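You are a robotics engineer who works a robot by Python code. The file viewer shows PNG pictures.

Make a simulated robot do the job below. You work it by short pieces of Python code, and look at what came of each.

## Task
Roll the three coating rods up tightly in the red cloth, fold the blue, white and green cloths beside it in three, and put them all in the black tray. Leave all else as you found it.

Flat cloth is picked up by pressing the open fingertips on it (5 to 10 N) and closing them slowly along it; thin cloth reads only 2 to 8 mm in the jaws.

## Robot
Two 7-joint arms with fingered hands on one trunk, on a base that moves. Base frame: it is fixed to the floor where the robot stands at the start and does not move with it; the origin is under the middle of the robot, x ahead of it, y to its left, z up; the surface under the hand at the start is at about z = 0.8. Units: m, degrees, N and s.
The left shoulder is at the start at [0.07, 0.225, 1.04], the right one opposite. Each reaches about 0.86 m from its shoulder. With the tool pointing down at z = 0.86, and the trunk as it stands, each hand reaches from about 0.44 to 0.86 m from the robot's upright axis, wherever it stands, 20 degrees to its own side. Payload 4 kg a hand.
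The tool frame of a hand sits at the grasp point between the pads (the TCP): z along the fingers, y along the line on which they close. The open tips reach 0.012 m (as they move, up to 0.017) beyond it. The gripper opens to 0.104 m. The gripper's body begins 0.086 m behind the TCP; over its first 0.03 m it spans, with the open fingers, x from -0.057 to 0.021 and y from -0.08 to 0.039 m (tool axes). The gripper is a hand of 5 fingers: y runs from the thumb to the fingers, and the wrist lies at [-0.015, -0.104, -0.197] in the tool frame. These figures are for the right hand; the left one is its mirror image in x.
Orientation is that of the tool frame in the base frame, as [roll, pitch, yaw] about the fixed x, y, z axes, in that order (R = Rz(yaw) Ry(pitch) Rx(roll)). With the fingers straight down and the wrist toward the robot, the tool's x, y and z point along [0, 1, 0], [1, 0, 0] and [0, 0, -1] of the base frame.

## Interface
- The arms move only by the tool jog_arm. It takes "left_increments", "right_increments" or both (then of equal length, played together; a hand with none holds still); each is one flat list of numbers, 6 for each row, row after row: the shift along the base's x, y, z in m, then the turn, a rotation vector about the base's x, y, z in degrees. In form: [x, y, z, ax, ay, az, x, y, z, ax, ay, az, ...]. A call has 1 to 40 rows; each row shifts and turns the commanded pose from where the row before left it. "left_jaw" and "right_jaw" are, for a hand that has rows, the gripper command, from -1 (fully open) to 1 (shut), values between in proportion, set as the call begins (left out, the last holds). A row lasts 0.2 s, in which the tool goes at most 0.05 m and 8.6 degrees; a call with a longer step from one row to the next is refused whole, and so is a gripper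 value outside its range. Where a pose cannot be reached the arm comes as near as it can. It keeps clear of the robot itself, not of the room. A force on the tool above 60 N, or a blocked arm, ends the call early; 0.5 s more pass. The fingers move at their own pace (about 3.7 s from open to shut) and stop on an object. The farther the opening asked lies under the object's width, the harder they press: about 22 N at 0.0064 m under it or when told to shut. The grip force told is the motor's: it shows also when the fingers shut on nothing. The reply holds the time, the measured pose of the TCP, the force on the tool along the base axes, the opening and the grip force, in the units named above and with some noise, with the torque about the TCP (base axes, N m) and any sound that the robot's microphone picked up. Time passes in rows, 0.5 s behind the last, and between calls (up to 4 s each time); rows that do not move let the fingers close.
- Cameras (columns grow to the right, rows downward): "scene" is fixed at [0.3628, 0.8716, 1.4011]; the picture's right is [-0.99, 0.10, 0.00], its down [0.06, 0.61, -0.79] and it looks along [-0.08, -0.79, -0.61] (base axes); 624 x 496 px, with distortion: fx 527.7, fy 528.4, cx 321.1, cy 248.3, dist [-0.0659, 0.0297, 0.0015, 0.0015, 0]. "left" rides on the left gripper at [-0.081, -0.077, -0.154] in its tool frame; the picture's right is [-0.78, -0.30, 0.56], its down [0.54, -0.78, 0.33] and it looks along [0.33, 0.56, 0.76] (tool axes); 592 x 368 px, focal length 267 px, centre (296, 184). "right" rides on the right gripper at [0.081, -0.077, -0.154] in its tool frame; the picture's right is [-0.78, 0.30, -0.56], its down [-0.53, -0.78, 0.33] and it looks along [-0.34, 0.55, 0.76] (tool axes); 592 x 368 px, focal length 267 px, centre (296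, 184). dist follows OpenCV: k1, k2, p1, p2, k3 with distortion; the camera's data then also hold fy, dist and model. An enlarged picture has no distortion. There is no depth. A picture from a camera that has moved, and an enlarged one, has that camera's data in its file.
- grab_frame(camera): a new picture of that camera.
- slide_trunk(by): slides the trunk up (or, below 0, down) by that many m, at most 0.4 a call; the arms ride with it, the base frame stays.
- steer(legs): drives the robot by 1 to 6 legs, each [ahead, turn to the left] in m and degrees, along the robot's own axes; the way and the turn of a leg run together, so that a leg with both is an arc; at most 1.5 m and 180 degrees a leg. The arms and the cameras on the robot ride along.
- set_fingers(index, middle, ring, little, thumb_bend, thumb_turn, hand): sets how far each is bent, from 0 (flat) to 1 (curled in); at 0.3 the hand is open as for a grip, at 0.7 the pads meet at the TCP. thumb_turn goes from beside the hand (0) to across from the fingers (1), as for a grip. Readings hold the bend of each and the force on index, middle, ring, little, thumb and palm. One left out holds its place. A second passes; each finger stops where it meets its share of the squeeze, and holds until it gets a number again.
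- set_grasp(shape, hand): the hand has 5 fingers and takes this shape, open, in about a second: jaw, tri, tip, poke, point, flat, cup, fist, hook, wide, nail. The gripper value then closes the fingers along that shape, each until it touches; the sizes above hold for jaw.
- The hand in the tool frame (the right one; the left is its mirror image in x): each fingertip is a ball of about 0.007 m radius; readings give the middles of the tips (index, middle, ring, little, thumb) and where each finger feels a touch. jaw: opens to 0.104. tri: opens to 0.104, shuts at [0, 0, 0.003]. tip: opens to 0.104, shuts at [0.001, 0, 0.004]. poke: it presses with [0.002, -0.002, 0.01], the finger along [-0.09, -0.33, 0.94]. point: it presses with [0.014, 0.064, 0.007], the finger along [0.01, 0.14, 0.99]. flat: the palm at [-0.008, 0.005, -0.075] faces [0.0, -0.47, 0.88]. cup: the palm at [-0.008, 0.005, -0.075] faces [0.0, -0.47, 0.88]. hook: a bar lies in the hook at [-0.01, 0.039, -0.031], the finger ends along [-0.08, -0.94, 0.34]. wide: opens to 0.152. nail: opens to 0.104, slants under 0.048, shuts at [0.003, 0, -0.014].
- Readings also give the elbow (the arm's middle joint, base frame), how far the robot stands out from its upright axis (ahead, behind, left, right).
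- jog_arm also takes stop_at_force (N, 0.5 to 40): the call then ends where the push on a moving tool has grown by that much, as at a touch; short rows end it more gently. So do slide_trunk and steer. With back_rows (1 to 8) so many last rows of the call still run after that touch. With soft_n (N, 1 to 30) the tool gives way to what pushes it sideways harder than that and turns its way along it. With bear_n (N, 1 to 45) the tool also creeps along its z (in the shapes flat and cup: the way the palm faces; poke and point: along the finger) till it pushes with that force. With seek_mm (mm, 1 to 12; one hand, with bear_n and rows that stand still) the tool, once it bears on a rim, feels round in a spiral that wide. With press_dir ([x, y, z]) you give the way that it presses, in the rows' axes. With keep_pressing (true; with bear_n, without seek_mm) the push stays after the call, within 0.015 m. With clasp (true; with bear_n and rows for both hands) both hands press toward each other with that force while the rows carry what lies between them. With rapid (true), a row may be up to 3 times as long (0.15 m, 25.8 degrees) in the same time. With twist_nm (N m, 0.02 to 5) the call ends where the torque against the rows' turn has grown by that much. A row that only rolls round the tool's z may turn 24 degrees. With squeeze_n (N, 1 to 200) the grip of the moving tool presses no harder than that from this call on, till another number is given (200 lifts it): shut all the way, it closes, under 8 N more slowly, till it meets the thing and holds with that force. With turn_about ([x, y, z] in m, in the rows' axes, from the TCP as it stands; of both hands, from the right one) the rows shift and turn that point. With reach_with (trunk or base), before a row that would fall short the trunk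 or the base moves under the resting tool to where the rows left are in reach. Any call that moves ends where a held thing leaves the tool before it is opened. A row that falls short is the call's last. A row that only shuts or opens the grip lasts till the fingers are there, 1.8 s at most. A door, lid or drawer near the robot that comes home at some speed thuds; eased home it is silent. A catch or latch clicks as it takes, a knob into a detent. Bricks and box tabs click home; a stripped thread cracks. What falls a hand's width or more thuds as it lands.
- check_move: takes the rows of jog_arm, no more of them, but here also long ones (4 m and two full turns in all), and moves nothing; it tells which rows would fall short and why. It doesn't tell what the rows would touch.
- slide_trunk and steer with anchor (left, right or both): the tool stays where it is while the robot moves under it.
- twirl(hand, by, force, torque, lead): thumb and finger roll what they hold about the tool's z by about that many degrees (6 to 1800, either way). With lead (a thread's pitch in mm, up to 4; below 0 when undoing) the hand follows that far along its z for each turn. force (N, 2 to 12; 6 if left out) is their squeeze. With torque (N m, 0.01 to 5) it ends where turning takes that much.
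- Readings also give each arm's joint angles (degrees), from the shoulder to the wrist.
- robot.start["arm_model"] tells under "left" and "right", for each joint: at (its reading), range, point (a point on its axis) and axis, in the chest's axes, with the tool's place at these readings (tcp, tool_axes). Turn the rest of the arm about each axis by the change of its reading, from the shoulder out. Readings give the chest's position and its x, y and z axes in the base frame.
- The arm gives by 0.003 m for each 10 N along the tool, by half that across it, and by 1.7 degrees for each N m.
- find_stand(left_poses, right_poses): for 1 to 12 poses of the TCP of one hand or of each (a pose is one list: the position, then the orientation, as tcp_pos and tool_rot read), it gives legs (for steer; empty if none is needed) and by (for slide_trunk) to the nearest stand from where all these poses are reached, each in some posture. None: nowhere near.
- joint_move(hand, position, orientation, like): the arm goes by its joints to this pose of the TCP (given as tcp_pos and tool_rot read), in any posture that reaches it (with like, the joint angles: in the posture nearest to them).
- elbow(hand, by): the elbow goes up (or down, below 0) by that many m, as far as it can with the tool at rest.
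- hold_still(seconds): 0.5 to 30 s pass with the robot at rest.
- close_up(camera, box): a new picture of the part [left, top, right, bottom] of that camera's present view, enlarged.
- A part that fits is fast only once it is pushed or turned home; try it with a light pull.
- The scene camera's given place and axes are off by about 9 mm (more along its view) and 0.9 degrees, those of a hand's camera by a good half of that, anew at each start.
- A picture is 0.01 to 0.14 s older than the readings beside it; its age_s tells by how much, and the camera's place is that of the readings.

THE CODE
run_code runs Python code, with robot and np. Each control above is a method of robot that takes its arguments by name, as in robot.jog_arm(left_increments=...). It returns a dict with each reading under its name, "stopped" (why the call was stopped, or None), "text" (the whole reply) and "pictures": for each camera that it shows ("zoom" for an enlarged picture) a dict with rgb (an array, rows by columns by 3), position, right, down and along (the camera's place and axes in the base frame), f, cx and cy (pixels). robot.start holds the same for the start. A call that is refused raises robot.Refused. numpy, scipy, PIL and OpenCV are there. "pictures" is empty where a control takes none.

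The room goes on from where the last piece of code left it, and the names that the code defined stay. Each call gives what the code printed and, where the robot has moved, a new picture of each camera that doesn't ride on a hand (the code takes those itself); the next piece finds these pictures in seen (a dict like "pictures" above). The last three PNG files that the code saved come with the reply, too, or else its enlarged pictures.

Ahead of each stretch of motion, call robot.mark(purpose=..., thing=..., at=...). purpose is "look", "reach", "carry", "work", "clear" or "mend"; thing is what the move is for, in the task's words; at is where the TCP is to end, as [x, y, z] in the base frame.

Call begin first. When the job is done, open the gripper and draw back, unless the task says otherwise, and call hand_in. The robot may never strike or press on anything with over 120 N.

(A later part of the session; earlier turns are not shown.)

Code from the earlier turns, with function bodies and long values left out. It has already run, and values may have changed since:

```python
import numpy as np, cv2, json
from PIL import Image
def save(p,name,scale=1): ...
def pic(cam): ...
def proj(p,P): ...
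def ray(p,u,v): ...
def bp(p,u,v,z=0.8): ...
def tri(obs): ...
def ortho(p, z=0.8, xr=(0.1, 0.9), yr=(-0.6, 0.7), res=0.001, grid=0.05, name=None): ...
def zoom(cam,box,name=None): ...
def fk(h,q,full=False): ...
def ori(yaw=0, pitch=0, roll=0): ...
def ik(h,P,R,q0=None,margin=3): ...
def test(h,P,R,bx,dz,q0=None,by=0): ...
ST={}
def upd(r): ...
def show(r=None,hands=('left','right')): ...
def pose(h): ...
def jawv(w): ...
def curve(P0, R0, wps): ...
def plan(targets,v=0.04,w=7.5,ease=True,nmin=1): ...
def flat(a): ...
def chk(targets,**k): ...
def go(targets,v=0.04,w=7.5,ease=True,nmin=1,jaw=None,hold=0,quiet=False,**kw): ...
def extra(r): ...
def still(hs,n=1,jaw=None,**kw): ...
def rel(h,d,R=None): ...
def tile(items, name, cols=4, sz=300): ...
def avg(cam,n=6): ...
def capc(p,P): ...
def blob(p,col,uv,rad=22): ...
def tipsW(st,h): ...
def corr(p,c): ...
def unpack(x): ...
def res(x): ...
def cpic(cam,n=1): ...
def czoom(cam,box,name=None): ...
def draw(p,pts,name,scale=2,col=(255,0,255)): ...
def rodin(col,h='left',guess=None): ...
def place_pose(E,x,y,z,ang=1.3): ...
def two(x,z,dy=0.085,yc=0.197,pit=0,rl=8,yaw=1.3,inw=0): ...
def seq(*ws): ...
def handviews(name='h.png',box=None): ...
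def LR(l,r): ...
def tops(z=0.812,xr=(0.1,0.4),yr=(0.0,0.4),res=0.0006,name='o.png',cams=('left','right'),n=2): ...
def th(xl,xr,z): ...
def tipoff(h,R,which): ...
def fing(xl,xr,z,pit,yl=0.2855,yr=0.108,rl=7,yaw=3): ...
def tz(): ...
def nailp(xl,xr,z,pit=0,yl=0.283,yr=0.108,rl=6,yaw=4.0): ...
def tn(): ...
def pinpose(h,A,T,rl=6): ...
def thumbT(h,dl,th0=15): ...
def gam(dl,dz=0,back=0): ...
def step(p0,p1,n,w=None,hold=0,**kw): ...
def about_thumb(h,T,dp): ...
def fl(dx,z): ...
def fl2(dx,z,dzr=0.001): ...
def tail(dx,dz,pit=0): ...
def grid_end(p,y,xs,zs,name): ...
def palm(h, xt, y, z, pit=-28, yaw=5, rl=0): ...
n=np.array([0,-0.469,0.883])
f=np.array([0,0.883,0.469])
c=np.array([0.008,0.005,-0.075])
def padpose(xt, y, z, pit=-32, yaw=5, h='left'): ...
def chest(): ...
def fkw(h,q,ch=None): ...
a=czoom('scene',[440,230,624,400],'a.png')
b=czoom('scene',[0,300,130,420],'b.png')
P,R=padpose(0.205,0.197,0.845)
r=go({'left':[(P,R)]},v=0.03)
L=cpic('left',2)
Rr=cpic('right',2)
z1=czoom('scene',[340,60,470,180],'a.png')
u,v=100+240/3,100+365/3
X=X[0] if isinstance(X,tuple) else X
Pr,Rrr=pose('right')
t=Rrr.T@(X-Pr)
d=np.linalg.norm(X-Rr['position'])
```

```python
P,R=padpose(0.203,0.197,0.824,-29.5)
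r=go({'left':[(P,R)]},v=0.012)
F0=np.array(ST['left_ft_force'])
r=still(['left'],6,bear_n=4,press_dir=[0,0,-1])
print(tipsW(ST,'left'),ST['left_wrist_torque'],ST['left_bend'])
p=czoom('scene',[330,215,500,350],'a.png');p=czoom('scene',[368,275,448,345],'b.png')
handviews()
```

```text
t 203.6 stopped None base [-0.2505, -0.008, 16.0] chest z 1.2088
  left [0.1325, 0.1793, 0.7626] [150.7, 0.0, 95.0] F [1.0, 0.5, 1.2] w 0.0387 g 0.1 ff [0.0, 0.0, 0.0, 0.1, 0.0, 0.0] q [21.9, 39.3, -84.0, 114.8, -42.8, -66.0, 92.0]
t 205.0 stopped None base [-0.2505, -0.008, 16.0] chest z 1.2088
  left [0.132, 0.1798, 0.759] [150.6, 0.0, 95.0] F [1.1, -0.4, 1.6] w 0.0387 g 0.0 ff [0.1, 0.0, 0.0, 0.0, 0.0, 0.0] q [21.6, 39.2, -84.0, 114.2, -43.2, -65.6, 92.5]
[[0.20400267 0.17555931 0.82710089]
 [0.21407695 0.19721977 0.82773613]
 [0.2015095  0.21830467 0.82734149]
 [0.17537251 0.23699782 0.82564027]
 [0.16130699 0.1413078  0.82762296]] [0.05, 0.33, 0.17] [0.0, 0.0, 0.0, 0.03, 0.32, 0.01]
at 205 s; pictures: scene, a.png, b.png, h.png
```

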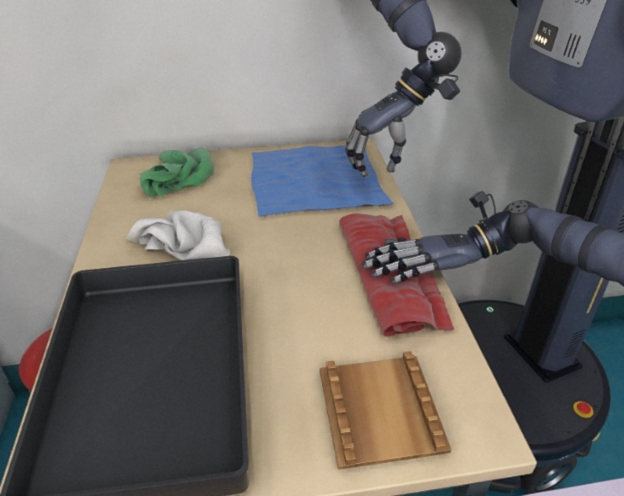

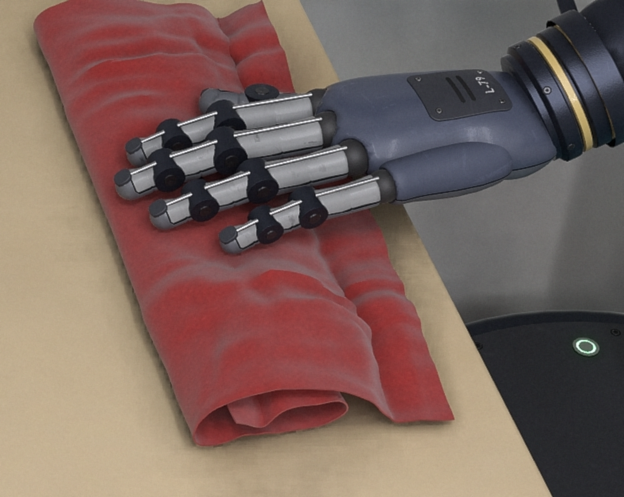

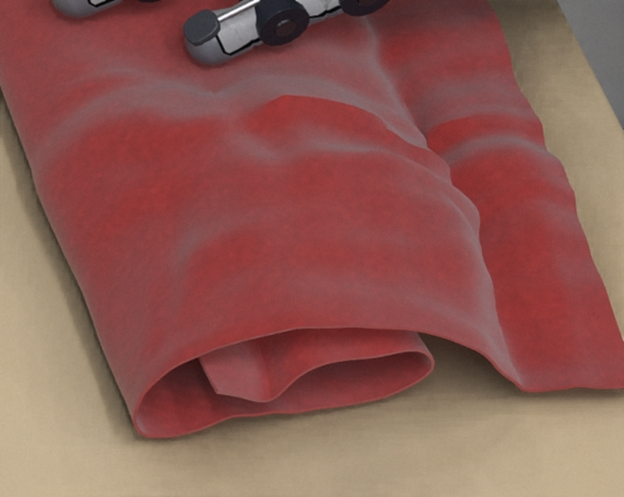

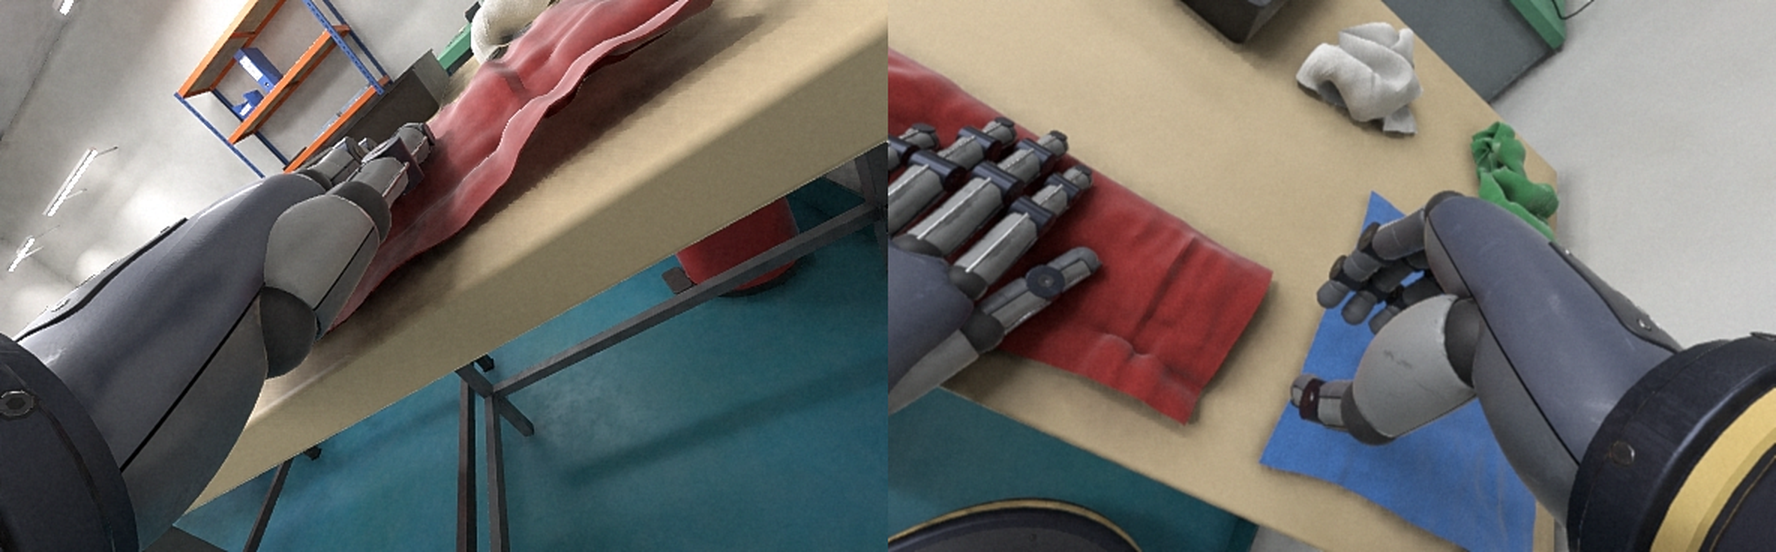

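```python
robot.mark(purpose='work',thing='red cloth',at=[0.182,0.184,0.757])
r=still(['left'],5,bear_n=5,press_dir=[0,0,-1])
print(tipsW(ST,'left')[:,2],ST['left_wrist_torque'],ST['left_bend'])
e=np.array([np.cos(np.radians(5)),np.sin(np.radians(5)),0])
P,R=pose('left')
r=go({'left':[(P+0.05*e,None)]},v=0.008)
print(tipsW(ST,'left'),ST['left_wrist_torque'],ST['left_bend'])
p=czoom('scene',[310,215,480,350],'a.png');p=czoom('scene',[355,275,435,345],'b.png')
handviews()
```

```text
t 206.2 stopped None base [-0.2505, -0.008, 16.0] chest z 1.2088
  left [0.1326, 0.1801, 0.7549] [150.6, -0.1, 95.1] F [1.4, -0.2, 1.7] w 0.0387 g 0.1 ff [0.0, 0.1, 0.0, 0.0, 0.0, 0.0] q [21.4, 39.0, -84.0, 113.4, -43.7, -65.2, 93.0]
[0.82298246 0.82365383 0.82329776 0.82163302 0.82345147] [0.23, 0.29, 0.23] [0.0, 0.0, 0.0, 0.03, 0.32, 0.01]
t 208.3 stopped stopped in row 8 (left hand): the held thing left the tool; the commanded pose is now the measured one base [-0.2505, -0.008, 16.0] chest z 1.2092
  left [0.183, 0.1838, 0.7551] [150.5, 0.0, 95.0] F [0.4, -0.6, 5.3] w 0.0385 g 0.1 ff [0.0, 0.1, 0.1, 0.0, 0.0, 0.1] q [26.2, 35.5, -81.8, 107.2, -38.4, -61.1, 91.7]
[[0.25488416 0.17954894 0.82332534]
 [0.26495731 0.2012093  0.82398138]
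 [0.25239056 0.22229427 0.8235681 ]
 [0.22625657 0.24098767 0.82182428]
 [0.21362341 0.14612564 0.82415845]] [-0.11, 0.28, 0.23] [0.0, 0.0, 0.0, 0.02, 0.32, 0.0]
at 208 s; pictures: scene, a.png, b.png, h.png
```

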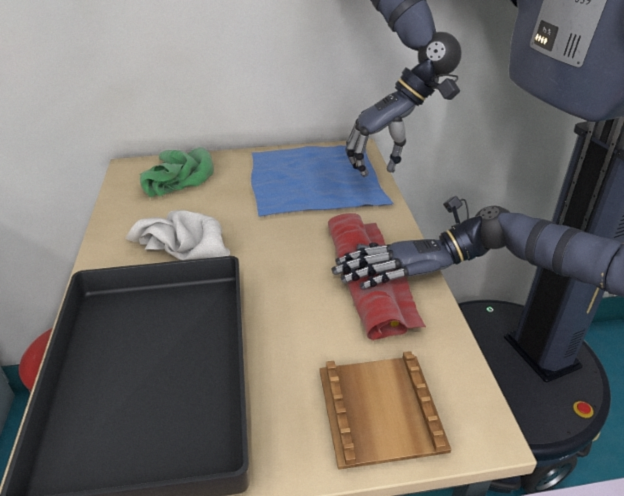

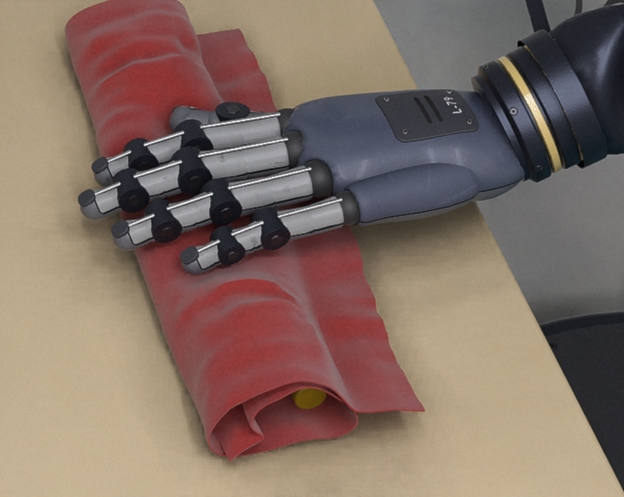

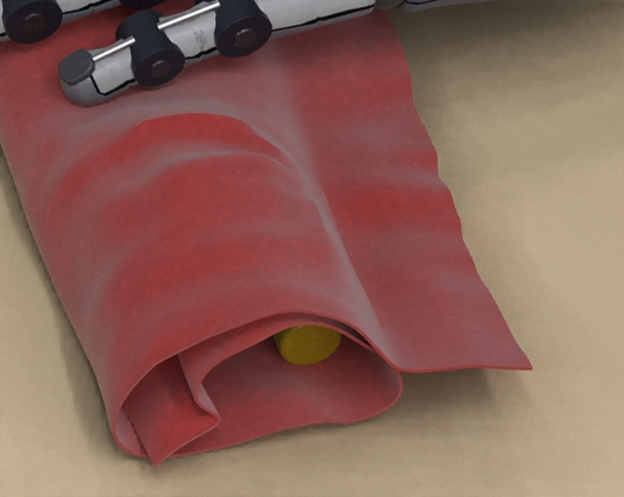

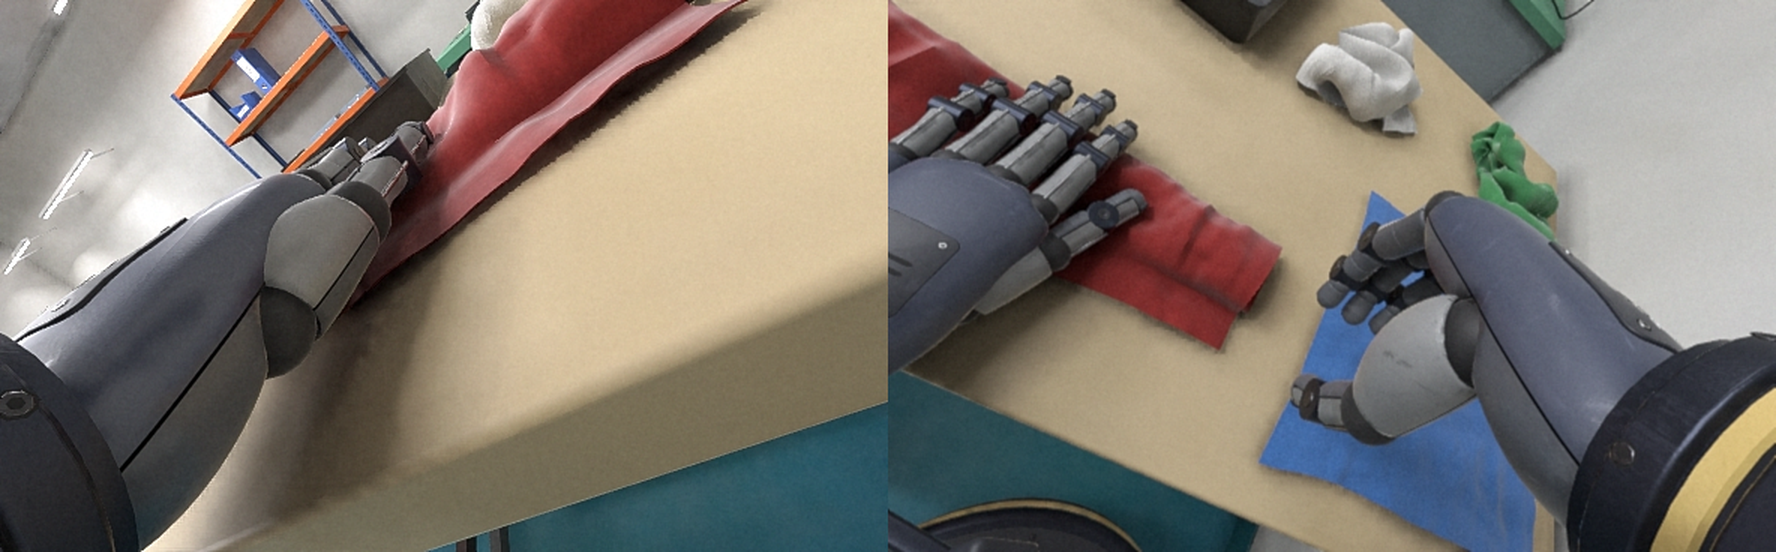

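```python
P,R=pose('left')
robot.mark(purpose='work',thing='red cloth',at=list((P+0.055*e).round(3)))
r=go({'left':[(P+0.055*e,None)]},v=0.009)
print(tipsW(ST,'left'),ST['left_wrist_torque'],ST['left_bend'])
p=czoom('scene',[290,215,460,350],'a.png');p=czoom('scene',[340,278,420,348],'b.png')
handviews()
```

```text
t 210.1 stopped None base [-0.2505, -0.008, 16.0] chest z 1.2086
  left [0.2378, 0.188, 0.7569] [150.6, 0.2, 95.0] F [-0.8, 1.1, 6.2] w 0.0385 g 0.0 ff [0.0, 0.0, 0.0, 0.0, 0.1, 0.0] q [31.4, 31.5, -80.0, 99.6, -32.7, -56.4, 90.2]
[[0.30978195 0.18399618 0.82503713]
 [0.31985605 0.20565872 0.82560011]
 [0.30728872 0.22674213 0.82512833]
 [0.28115226 0.24542923 0.82335416]
 [0.26852242 0.15057637 0.82605074]] [-0.07, 0.34, -0.06] [0.0, 0.0, 0.0, 0.03, 0.32, 0.0]
at 210 s; pictures: scene, a.png, b.png, h.png
```

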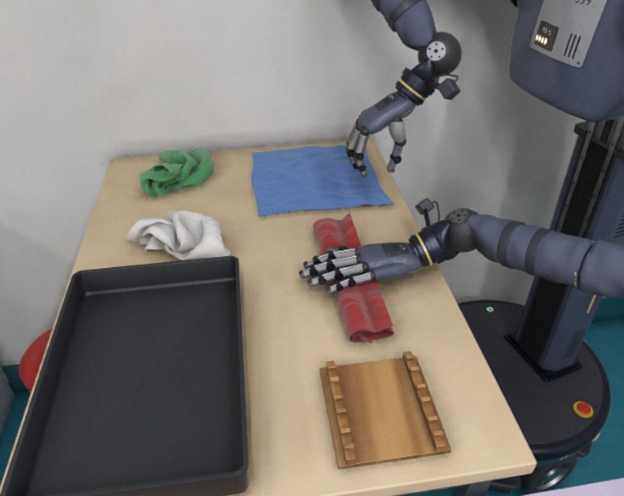

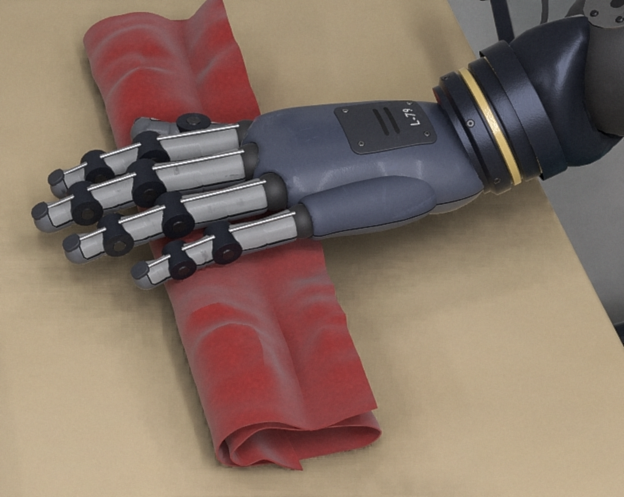

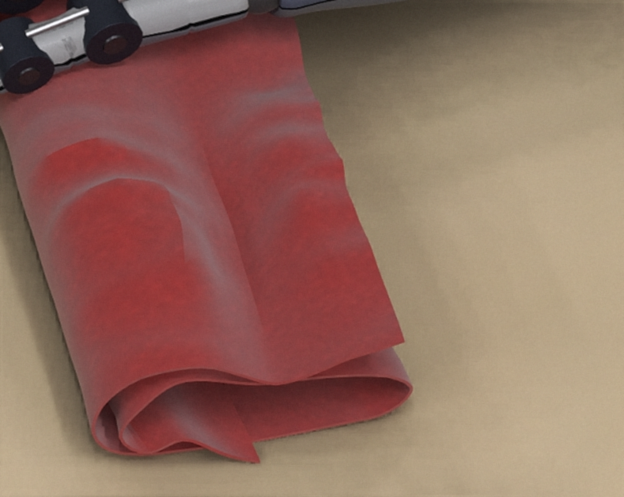

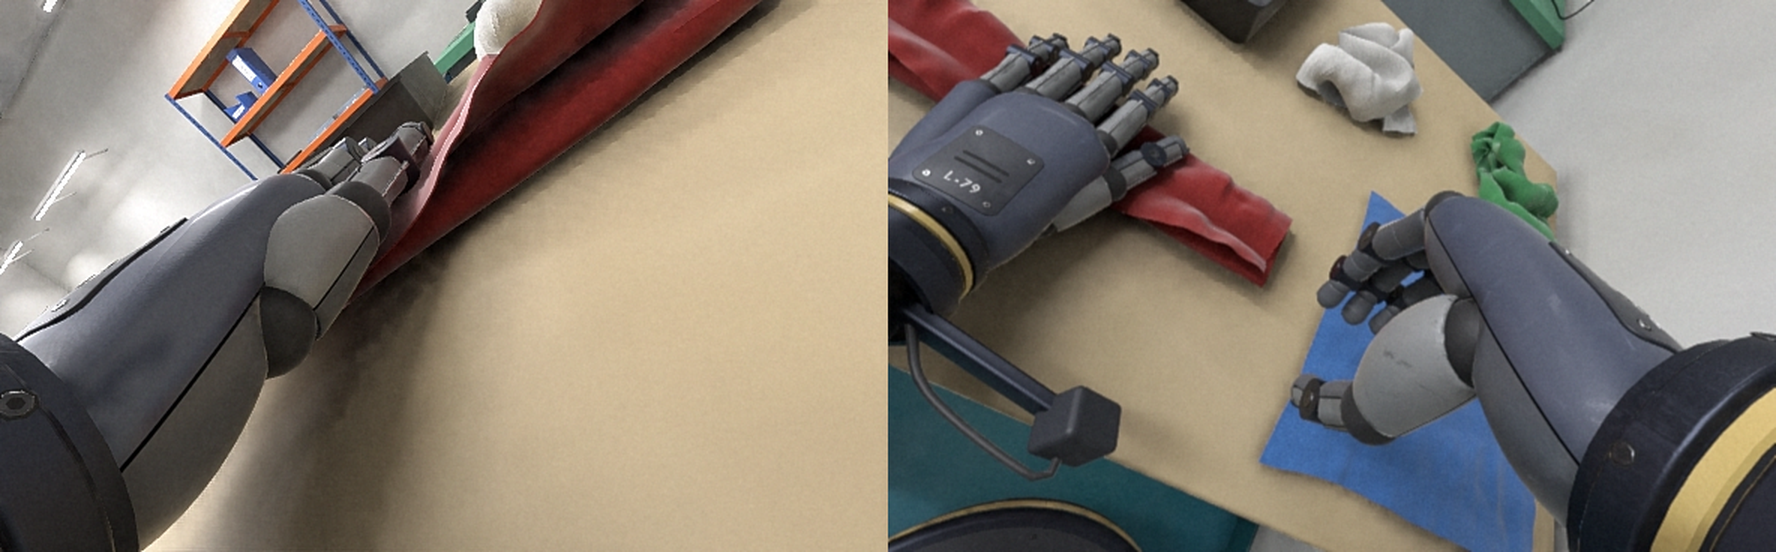

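```python
P,R=pose('left')
robot.mark(purpose='work',thing='red cloth',at=list((P+0.075*e).round(3)))
r=go({'left':[(P+0.075*e+[0,0,0.002],None)]},v=0.008,bear_n=5,press_dir=[0,0,-1])
print(tipsW(ST,'left'),ST['left_wrist_torque'],ST['left_bend'])
p=czoom('scene',[260,215,430,350],'a.png');p=czoom('scene',[315,280,395,350],'b.png')
handviews()
```

```text
t 212.8 stopped None base [-0.2505, -0.008, 16.0] chest z 1.2086
  left [0.3117, 0.1958, 0.7589] [150.7, 0.1, 95.0] F [0.0, 0.0, 5.5] w 0.0385 g 0.0 ff [0.0, 0.0, 0.0, 0.1, 0.0, 0.0] q [37.1, 25.0, -76.8, 86.5, -27.0, -48.8, 87.4]
[[0.38381063 0.19168786 0.82689447]
 [0.3938859  0.21334945 0.82747276]
 [0.38131784 0.23443361 0.8270582 ]
 [0.35517819 0.25312359 0.8253631 ]
 [0.34255289 0.15826661 0.82793306]] [-0.06, 0.47, 0.08] [0.0, 0.0, 0.0, 0.03, 0.32, 0.0]
at 213 s; pictures: scene, a.png, b.png, h.png
```

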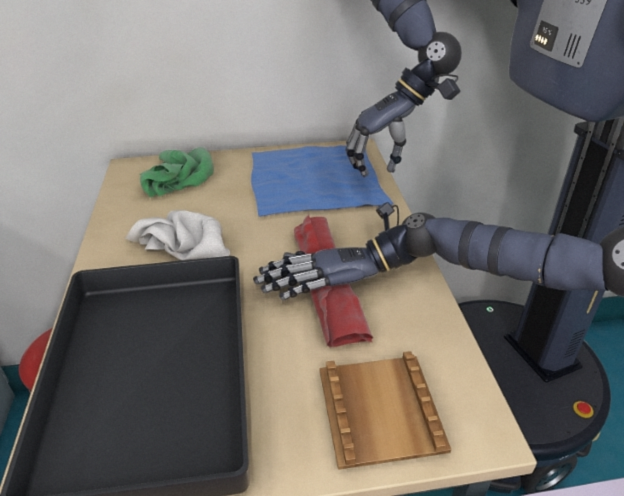

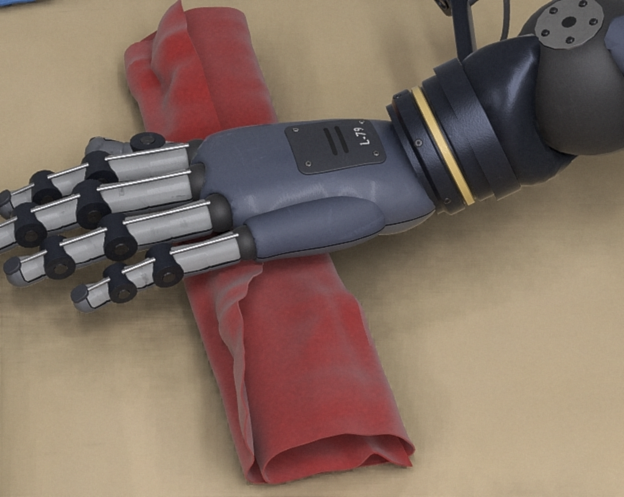

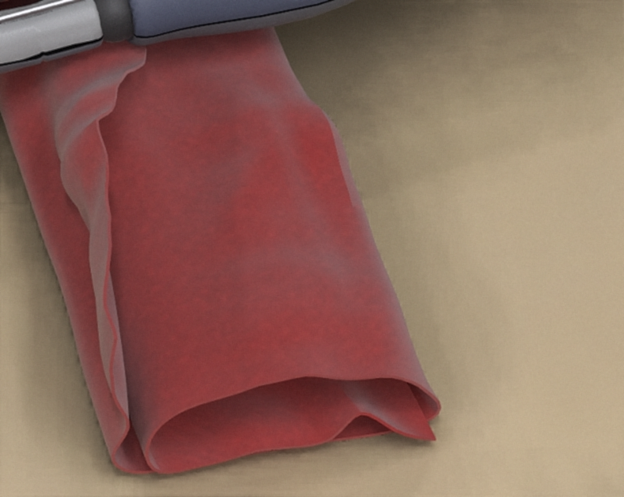

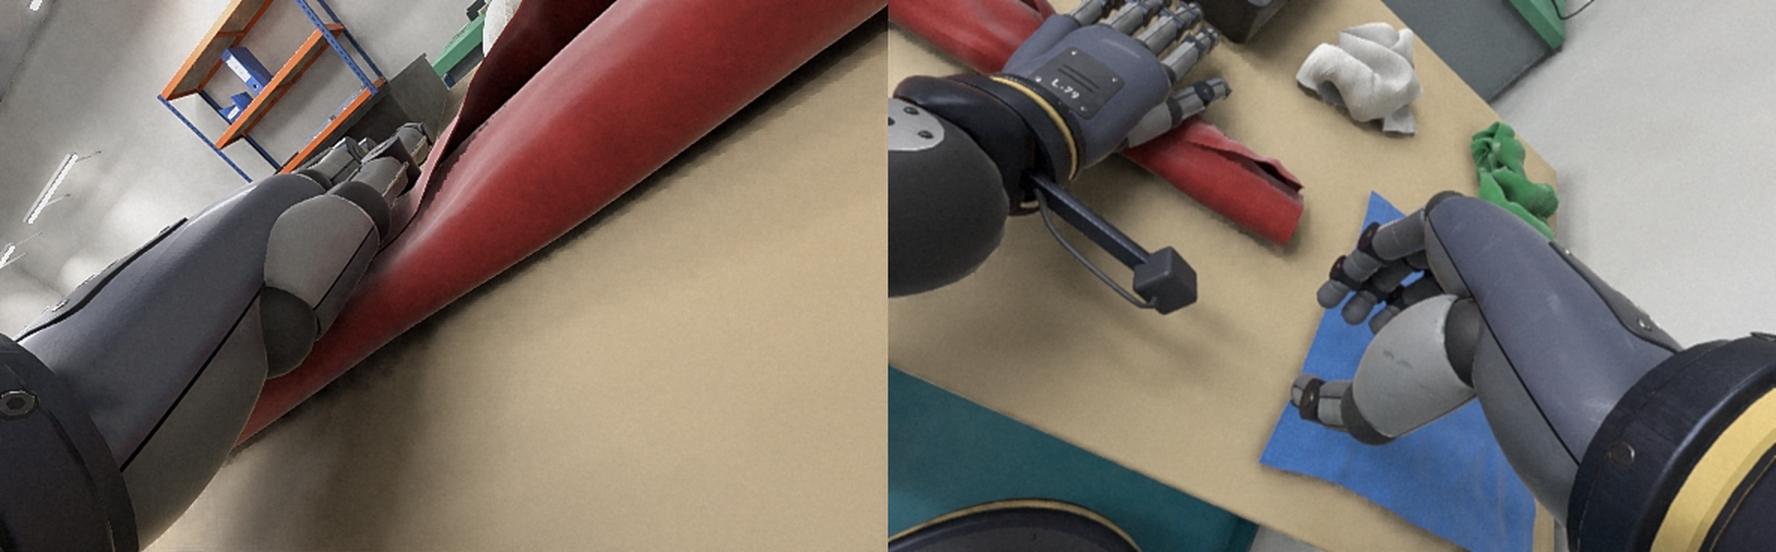

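```python
FLAT=np.array(ST['left_fingertips'])
robot.mark(purpose='reach',thing='red cloth',at=[0.31,0.195,0.815])
P,R=pose('left')
r=go({'left':[(P+[0,0,0.058],None)]},v=0.02)
r=upd(robot.set_fingers(index=0.45,middle=0.46,ring=0.45,little=0.42,hand='left'))
print(tipsW(ST,'left'),ST['left_fingertips'])
p=czoom('scene',[260,205,430,350],'a.png');p=czoom('scene',[315,280,395,350],'b.png')
handviews()
```

```text
t 214.3 stopped None base [-0.2505, -0.008, 16.0] chest z 1.2088
  left [0.3124, 0.1959, 0.8158] [150.7, -0.1, 95.0] F [0.3, 0.6, 0.8] w 0.0385 g 0.1 ff [0.0, 0.1, 0.1, 0.0, 0.0, 0.0] q [41.0, 28.0, -75.9, 96.0, -18.9, -54.7, 80.7]
[[0.37409704 0.1928952  0.85667343]
 [0.37777366 0.21330515 0.84990317]
 [0.36795824 0.229908   0.85270009]
 [0.35053681 0.25034079 0.86795215]
 [0.34196336 0.15701108 0.88353264]] [[-0.0082, 0.0733, -0.0054], [0.0118, 0.0747, 0.0032], [0.0292, 0.0688, -0.0033], [0.0511, 0.0627, -0.0242], [-0.0411, 0.0559, -0.0461]]
at 216 s; pictures: scene, a.png, b.png, h.png
```

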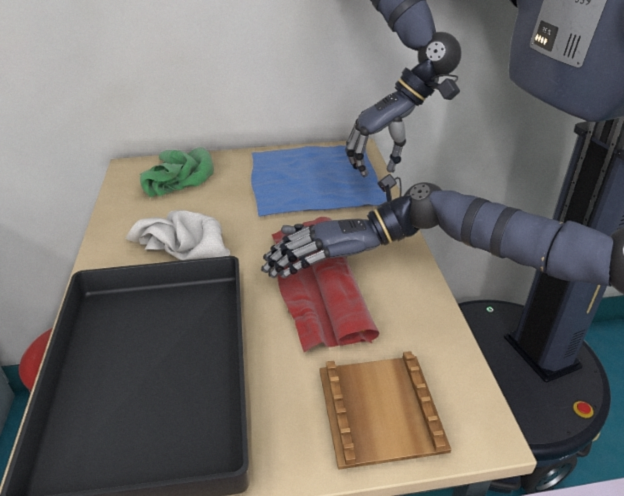

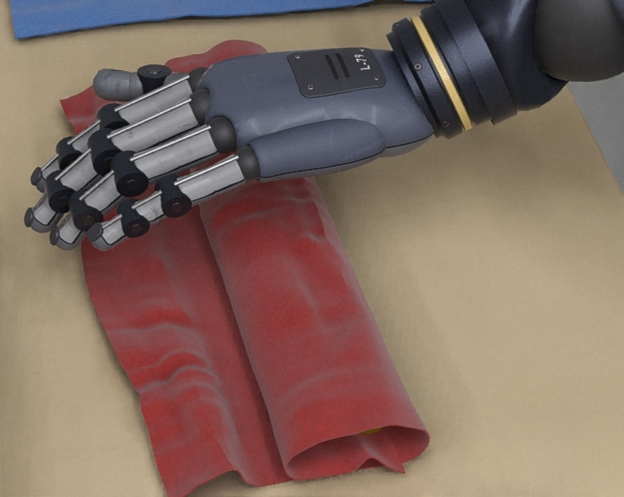

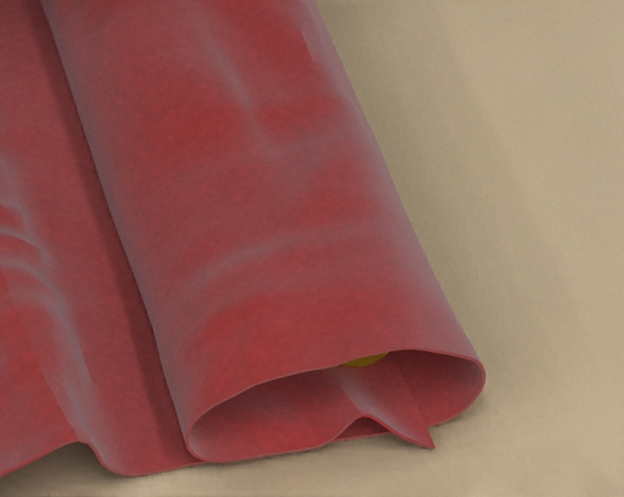

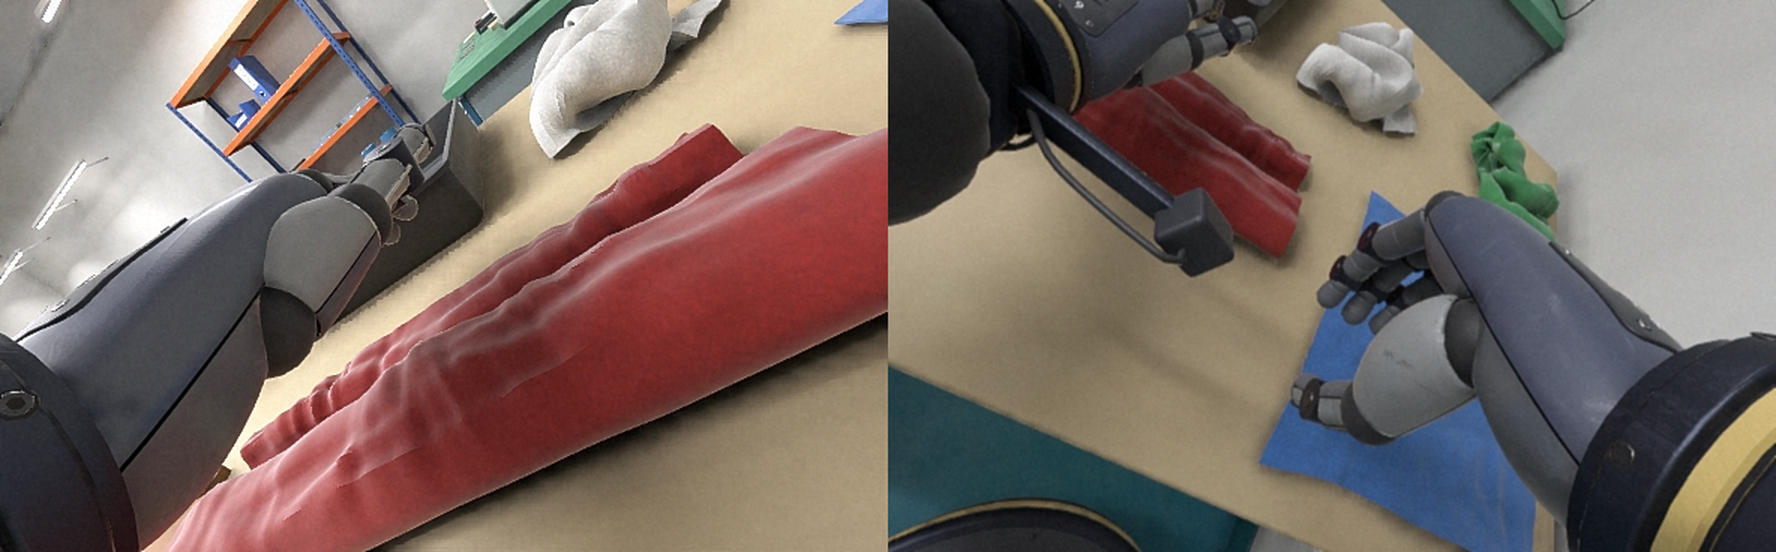

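```python
def tipsnow(h):
    q=robot.check_move(**{h+'_increments':[0]*6});return np.array(q[h+' fingertips at the last pose, as now bent (base frame)'])
print(tipsnow('left'),ST['left_bend'])
S=czoom('scene',[255,195,415,365],None)
ortho(S,z=0.809,xr=(0.15,0.42),yr=(0.0,0.40),res=0.0005,name='a.png');
```

```text
[[0.374 0.193 0.856]
 [0.378 0.214 0.85 ]
 [0.367 0.23  0.852]
 [0.351 0.25  0.868]
 [0.342 0.157 0.884]] [0.21, 0.2, 0.25, 0.21, 0.33, 0.05]
at 216 s; pictures: scene, a.png
```

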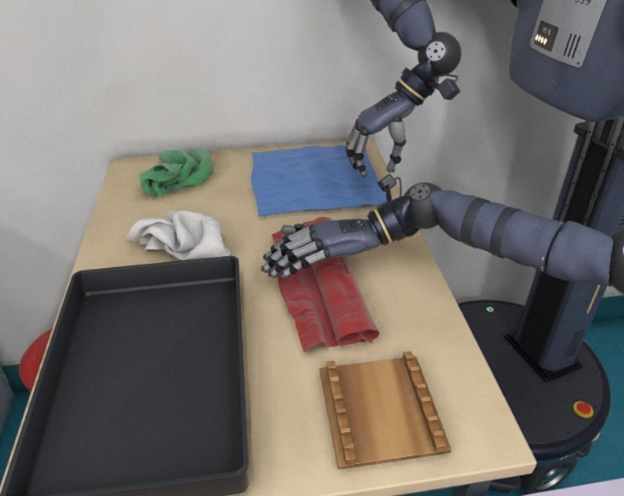

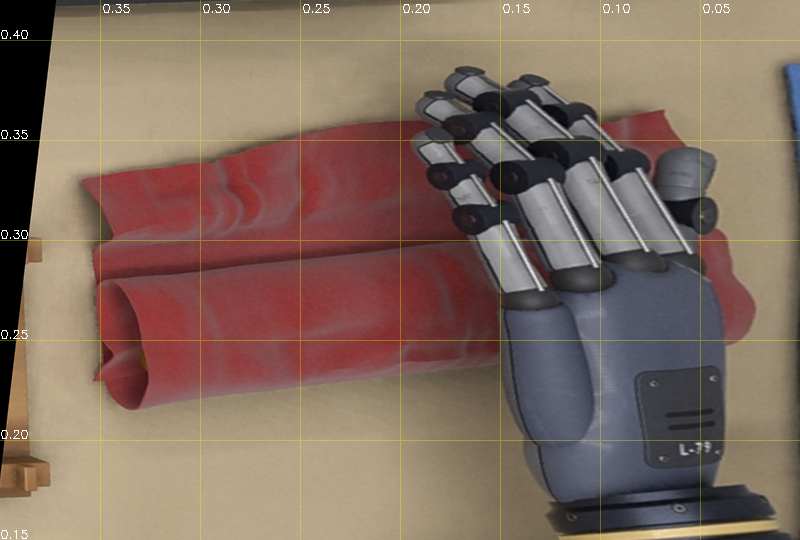

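```python
P,R=pose('left')
r=go({'left':[(P+[-0.015,0,0.0],ori(5,-24,0))]},v=0.008,w=3)
print(tipsW(ST,'left'),ST['left_bend'],ST['left_fingertips'])
```

```text
t 216.5 stopped None base [-0.2505, -0.008, 16.0] chest z 1.2088
  left [0.2978, 0.1957, 0.8161] [155.9, 0.1, 95.1] F [0.3, 1.1, 1.3] w 0.0463 g 0.0 ff [0.0, 0.0, 0.0, 0.0, 0.0, 0.0] q [42.4, 29.2, -76.1, 99.1, -10.6, -57.7, 76.4]
[[0.34268402 0.19230371 0.83170354]
 [0.34614215 0.2120862  0.82983423]
 [0.33812844 0.22824279 0.83268294]
 [0.33526555 0.24900773 0.85399681]
 [0.33351938 0.15773831 0.88107896]] [0.39, 0.35, 0.4, 0.33, 0.32, 0.12] [[-0.0074, 0.0469, 0.0039], [0.012, 0.0509, 0.0077], [0.0288, 0.0461, 0.0024], [0.0497, 0.0539, -0.0175], [-0.0411, 0.0559, -0.0461]]
at 216 s; pictures: scene
```

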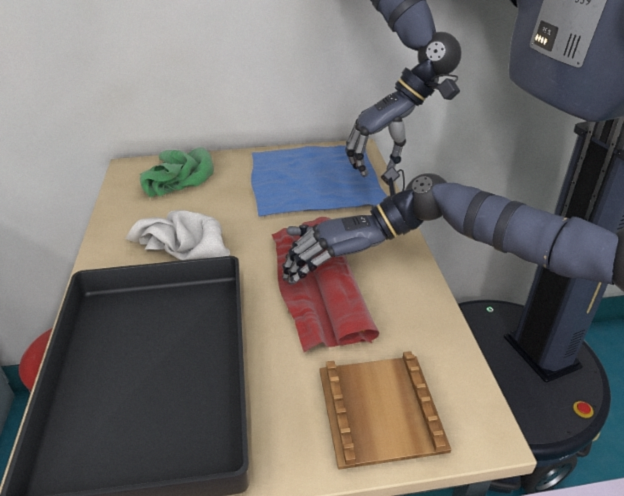

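```python
def tipto(h,x,y,z,R,idx=(0,1,2)):
    T=np.array(ST[h+'_fingertips'])[list(idx)]@R.T
    return (np.array([x-T[:,0].mean(),y-T[:,1].mean(),z-T[:,2].min()]),R)
Rk=ori(5,-22,0)
r=go({'left':[tipto('left',0.322,0.200,0.828,Rk)]},v=0.008,w=3)
print(tipsW(ST,'left'),ST['left_bend'])
r=go({'left':[tipto('left',0.312,0.200,0.8125,Rk)]},v=0.008,w=3)
print(tipsW(ST,'left'),ST['left_bend'])
robot.mark(purpose='work',thing='red cloth',at=[0.23,0.18,0.80])
r=go({'left':[tipto('left',0.25,0.195,0.8120,Rk)]},v=0.012,w=3)
print(tipsW(ST,'left'),ST['left_bend'])
p=czoom('scene',[290,205,460,350],'a.png');p=czoom('scene',[340,278,420,348],'b.png')
```

```text
t 217.8 stopped None base [-0.2505, -0.008, 16.0] chest z 1.2088
  left [0.277, 0.185, 0.8159] [157.8, -0.2, 95.0] F [1.2, 1.6, 0.9] w 0.0488 g 0.0 ff [0.0, 0.0, 0.0, 0.0, 0.1, 0.0] q [41.3, 29.5, -76.3, 102.9, -9.4, -61.5, 75.0]
[[0.31621136 0.18226691 0.82740214]
 [0.31353093 0.19889897 0.82674663]
 [0.3113077  0.21605406 0.83148162]
 [0.30693368 0.23570641 0.84332491]
 [0.315552   0.14769519 0.87967997]] [0.45, 0.45, 0.45, 0.45, 0.33, 0.13]
t 218.7 stopped None base [-0.2505, -0.008, 16.0] chest z 1.2079
  left [0.275, 0.1852, 0.8024] [158.4, 0.3, 95.0] F [0.6, 0.9, 2.3] w 0.0488 g 0.0 ff [0.0, 0.0, 0.1, 0.0, 0.0, 0.1] q [41.0, 29.5, -77.3, 101.5, -9.9, -60.2, 76.6]
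[[0.31432087 0.18257534 0.8135481 ]
 [0.31163361 0.19920049 0.81275882]
 [0.30945563 0.2164004  0.81735008]
 [0.30059216 0.23684598 0.82498924]
 [0.31342584 0.14934901 0.86675139]] [0.45, 0.45, 0.45, 0.48, 0.33, 0.14]
t 220.4 stopped None base [-0.2505, -0.008, 16.0] chest z 1.2082
  left [0.2136, 0.1817, 0.8012] [157.5, -0.1, 94.9] F [2.1, 0.4, 3.4] w 0.0486 g 0.1 ff [0.0, 0.1, 0.0, 0.0, 0.1, 0.0] q [35.2, 34.5, -79.1, 112.1, -17.2, -65.6, 79.3]
[[0.2527442  0.17891293 0.81291596]
 [0.25101656 0.19653064 0.81242423]
 [0.24910063 0.21251671 0.8174227 ]
 [0.23832096 0.23847767 0.82497962]
 [0.25099338 0.14524796 0.86582139]] [0.44, 0.44, 0.44, 0.47, 0.33, 0.14]
at 220 s; pictures: scene, a.png, b.png
```

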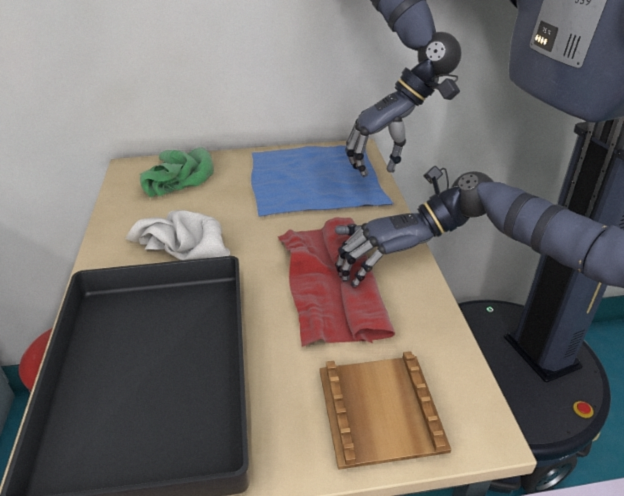

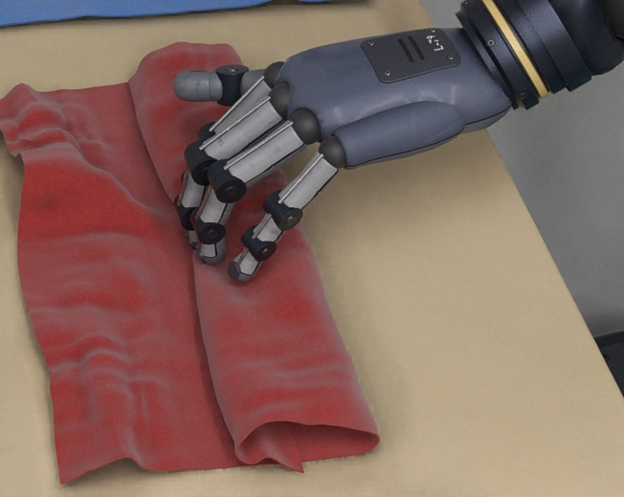

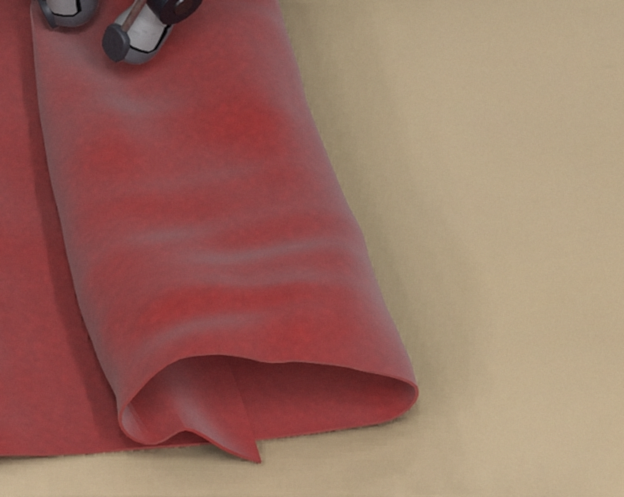

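```python
S=czoom('scene',[255,195,415,365],None)
a=ortho(S,z=0.809,xr=(0.15,0.40),yr=(0.0,0.40),res=0.0005)
Rr=cpic('right',2);b=ortho(Rr,z=0.809,xr=(0.15,0.40),yr=(0.0,0.40),res=0.0005)
Image.fromarray(np.vstack([a,b])).save('a.png')
handviews();z=czoom('left',[330,0,592,200],'b.png')
```

```text
at 220 s; pictures: a.png, h.png, b.png
```

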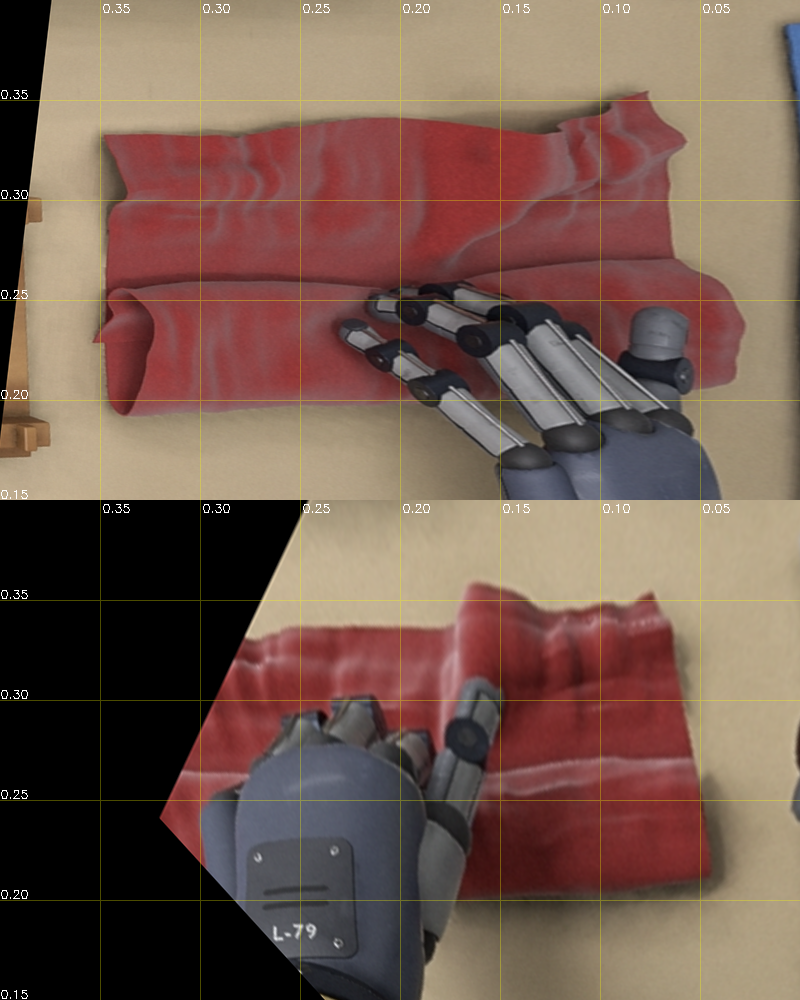

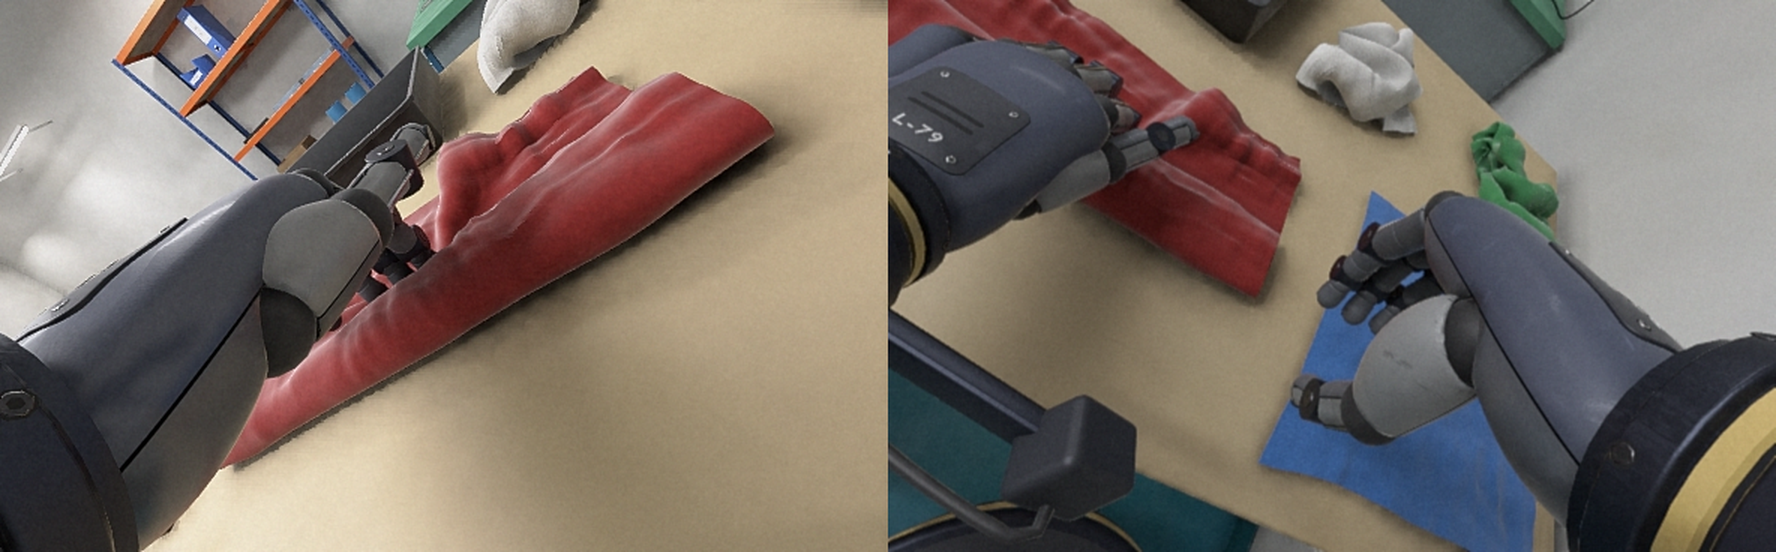

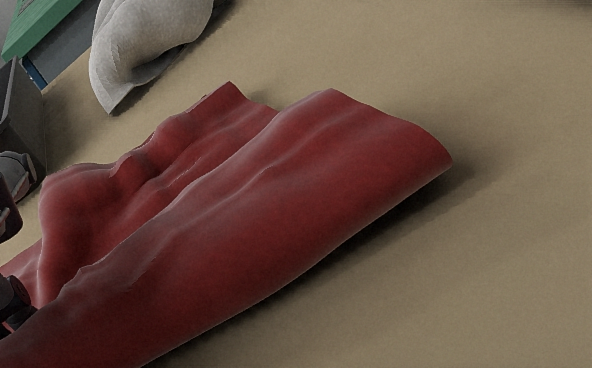

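```python
robot.mark(purpose='reach',thing='red cloth',at=[0.17,0.18,0.785])
P,R=pose('left')
r=go({'left':[(P+[0.004,0,0.012],None),(P+[-0.005,0,0.03],ori(5,-27,0))]},v=0.012)
r=upd(robot.set_fingers(index=0.0,middle=0.0,ring=0.0,little=0.02,hand='left'))
print(ST['left_bend'])
S=czoom('scene',[255,195,415,365],None)
a=ortho(S,z=0.809,xr=(0.15,0.40),yr=(0.0,0.40),res=0.0005)
Rr=cpic('right',2);b=ortho(Rr,z=0.809,xr=(0.15,0.40),yr=(0.0,0.40),res=0.0005)
Image.fromarray(np.vstack([a,b])).save('a.png');p=czoom('scene',[340,278,420,348],'b.png')
```

```text
t 221.4 stopped stopped in row 4 (left hand): the held thing left the tool; the commanded pose is now the measured one base [-0.2505, -0.008, 16.0] chest z 1.2082
  left [0.2107, 0.181, 0.829] [154.3, -0.1, 94.9] F [-0.9, 2.2, 2.7] w 0.0488 g 0.0 ff [0.0, 0.0, 0.0, 0.1, 0.1, 0.0] q [35.0, 35.5, -78.1, 116.4, -19.5, -67.8, 78.8]
[0.26, 0.25, 0.24, 0.23, 0.33, 0.15]
at 223 s; pictures: scene, a.png, b.png
```

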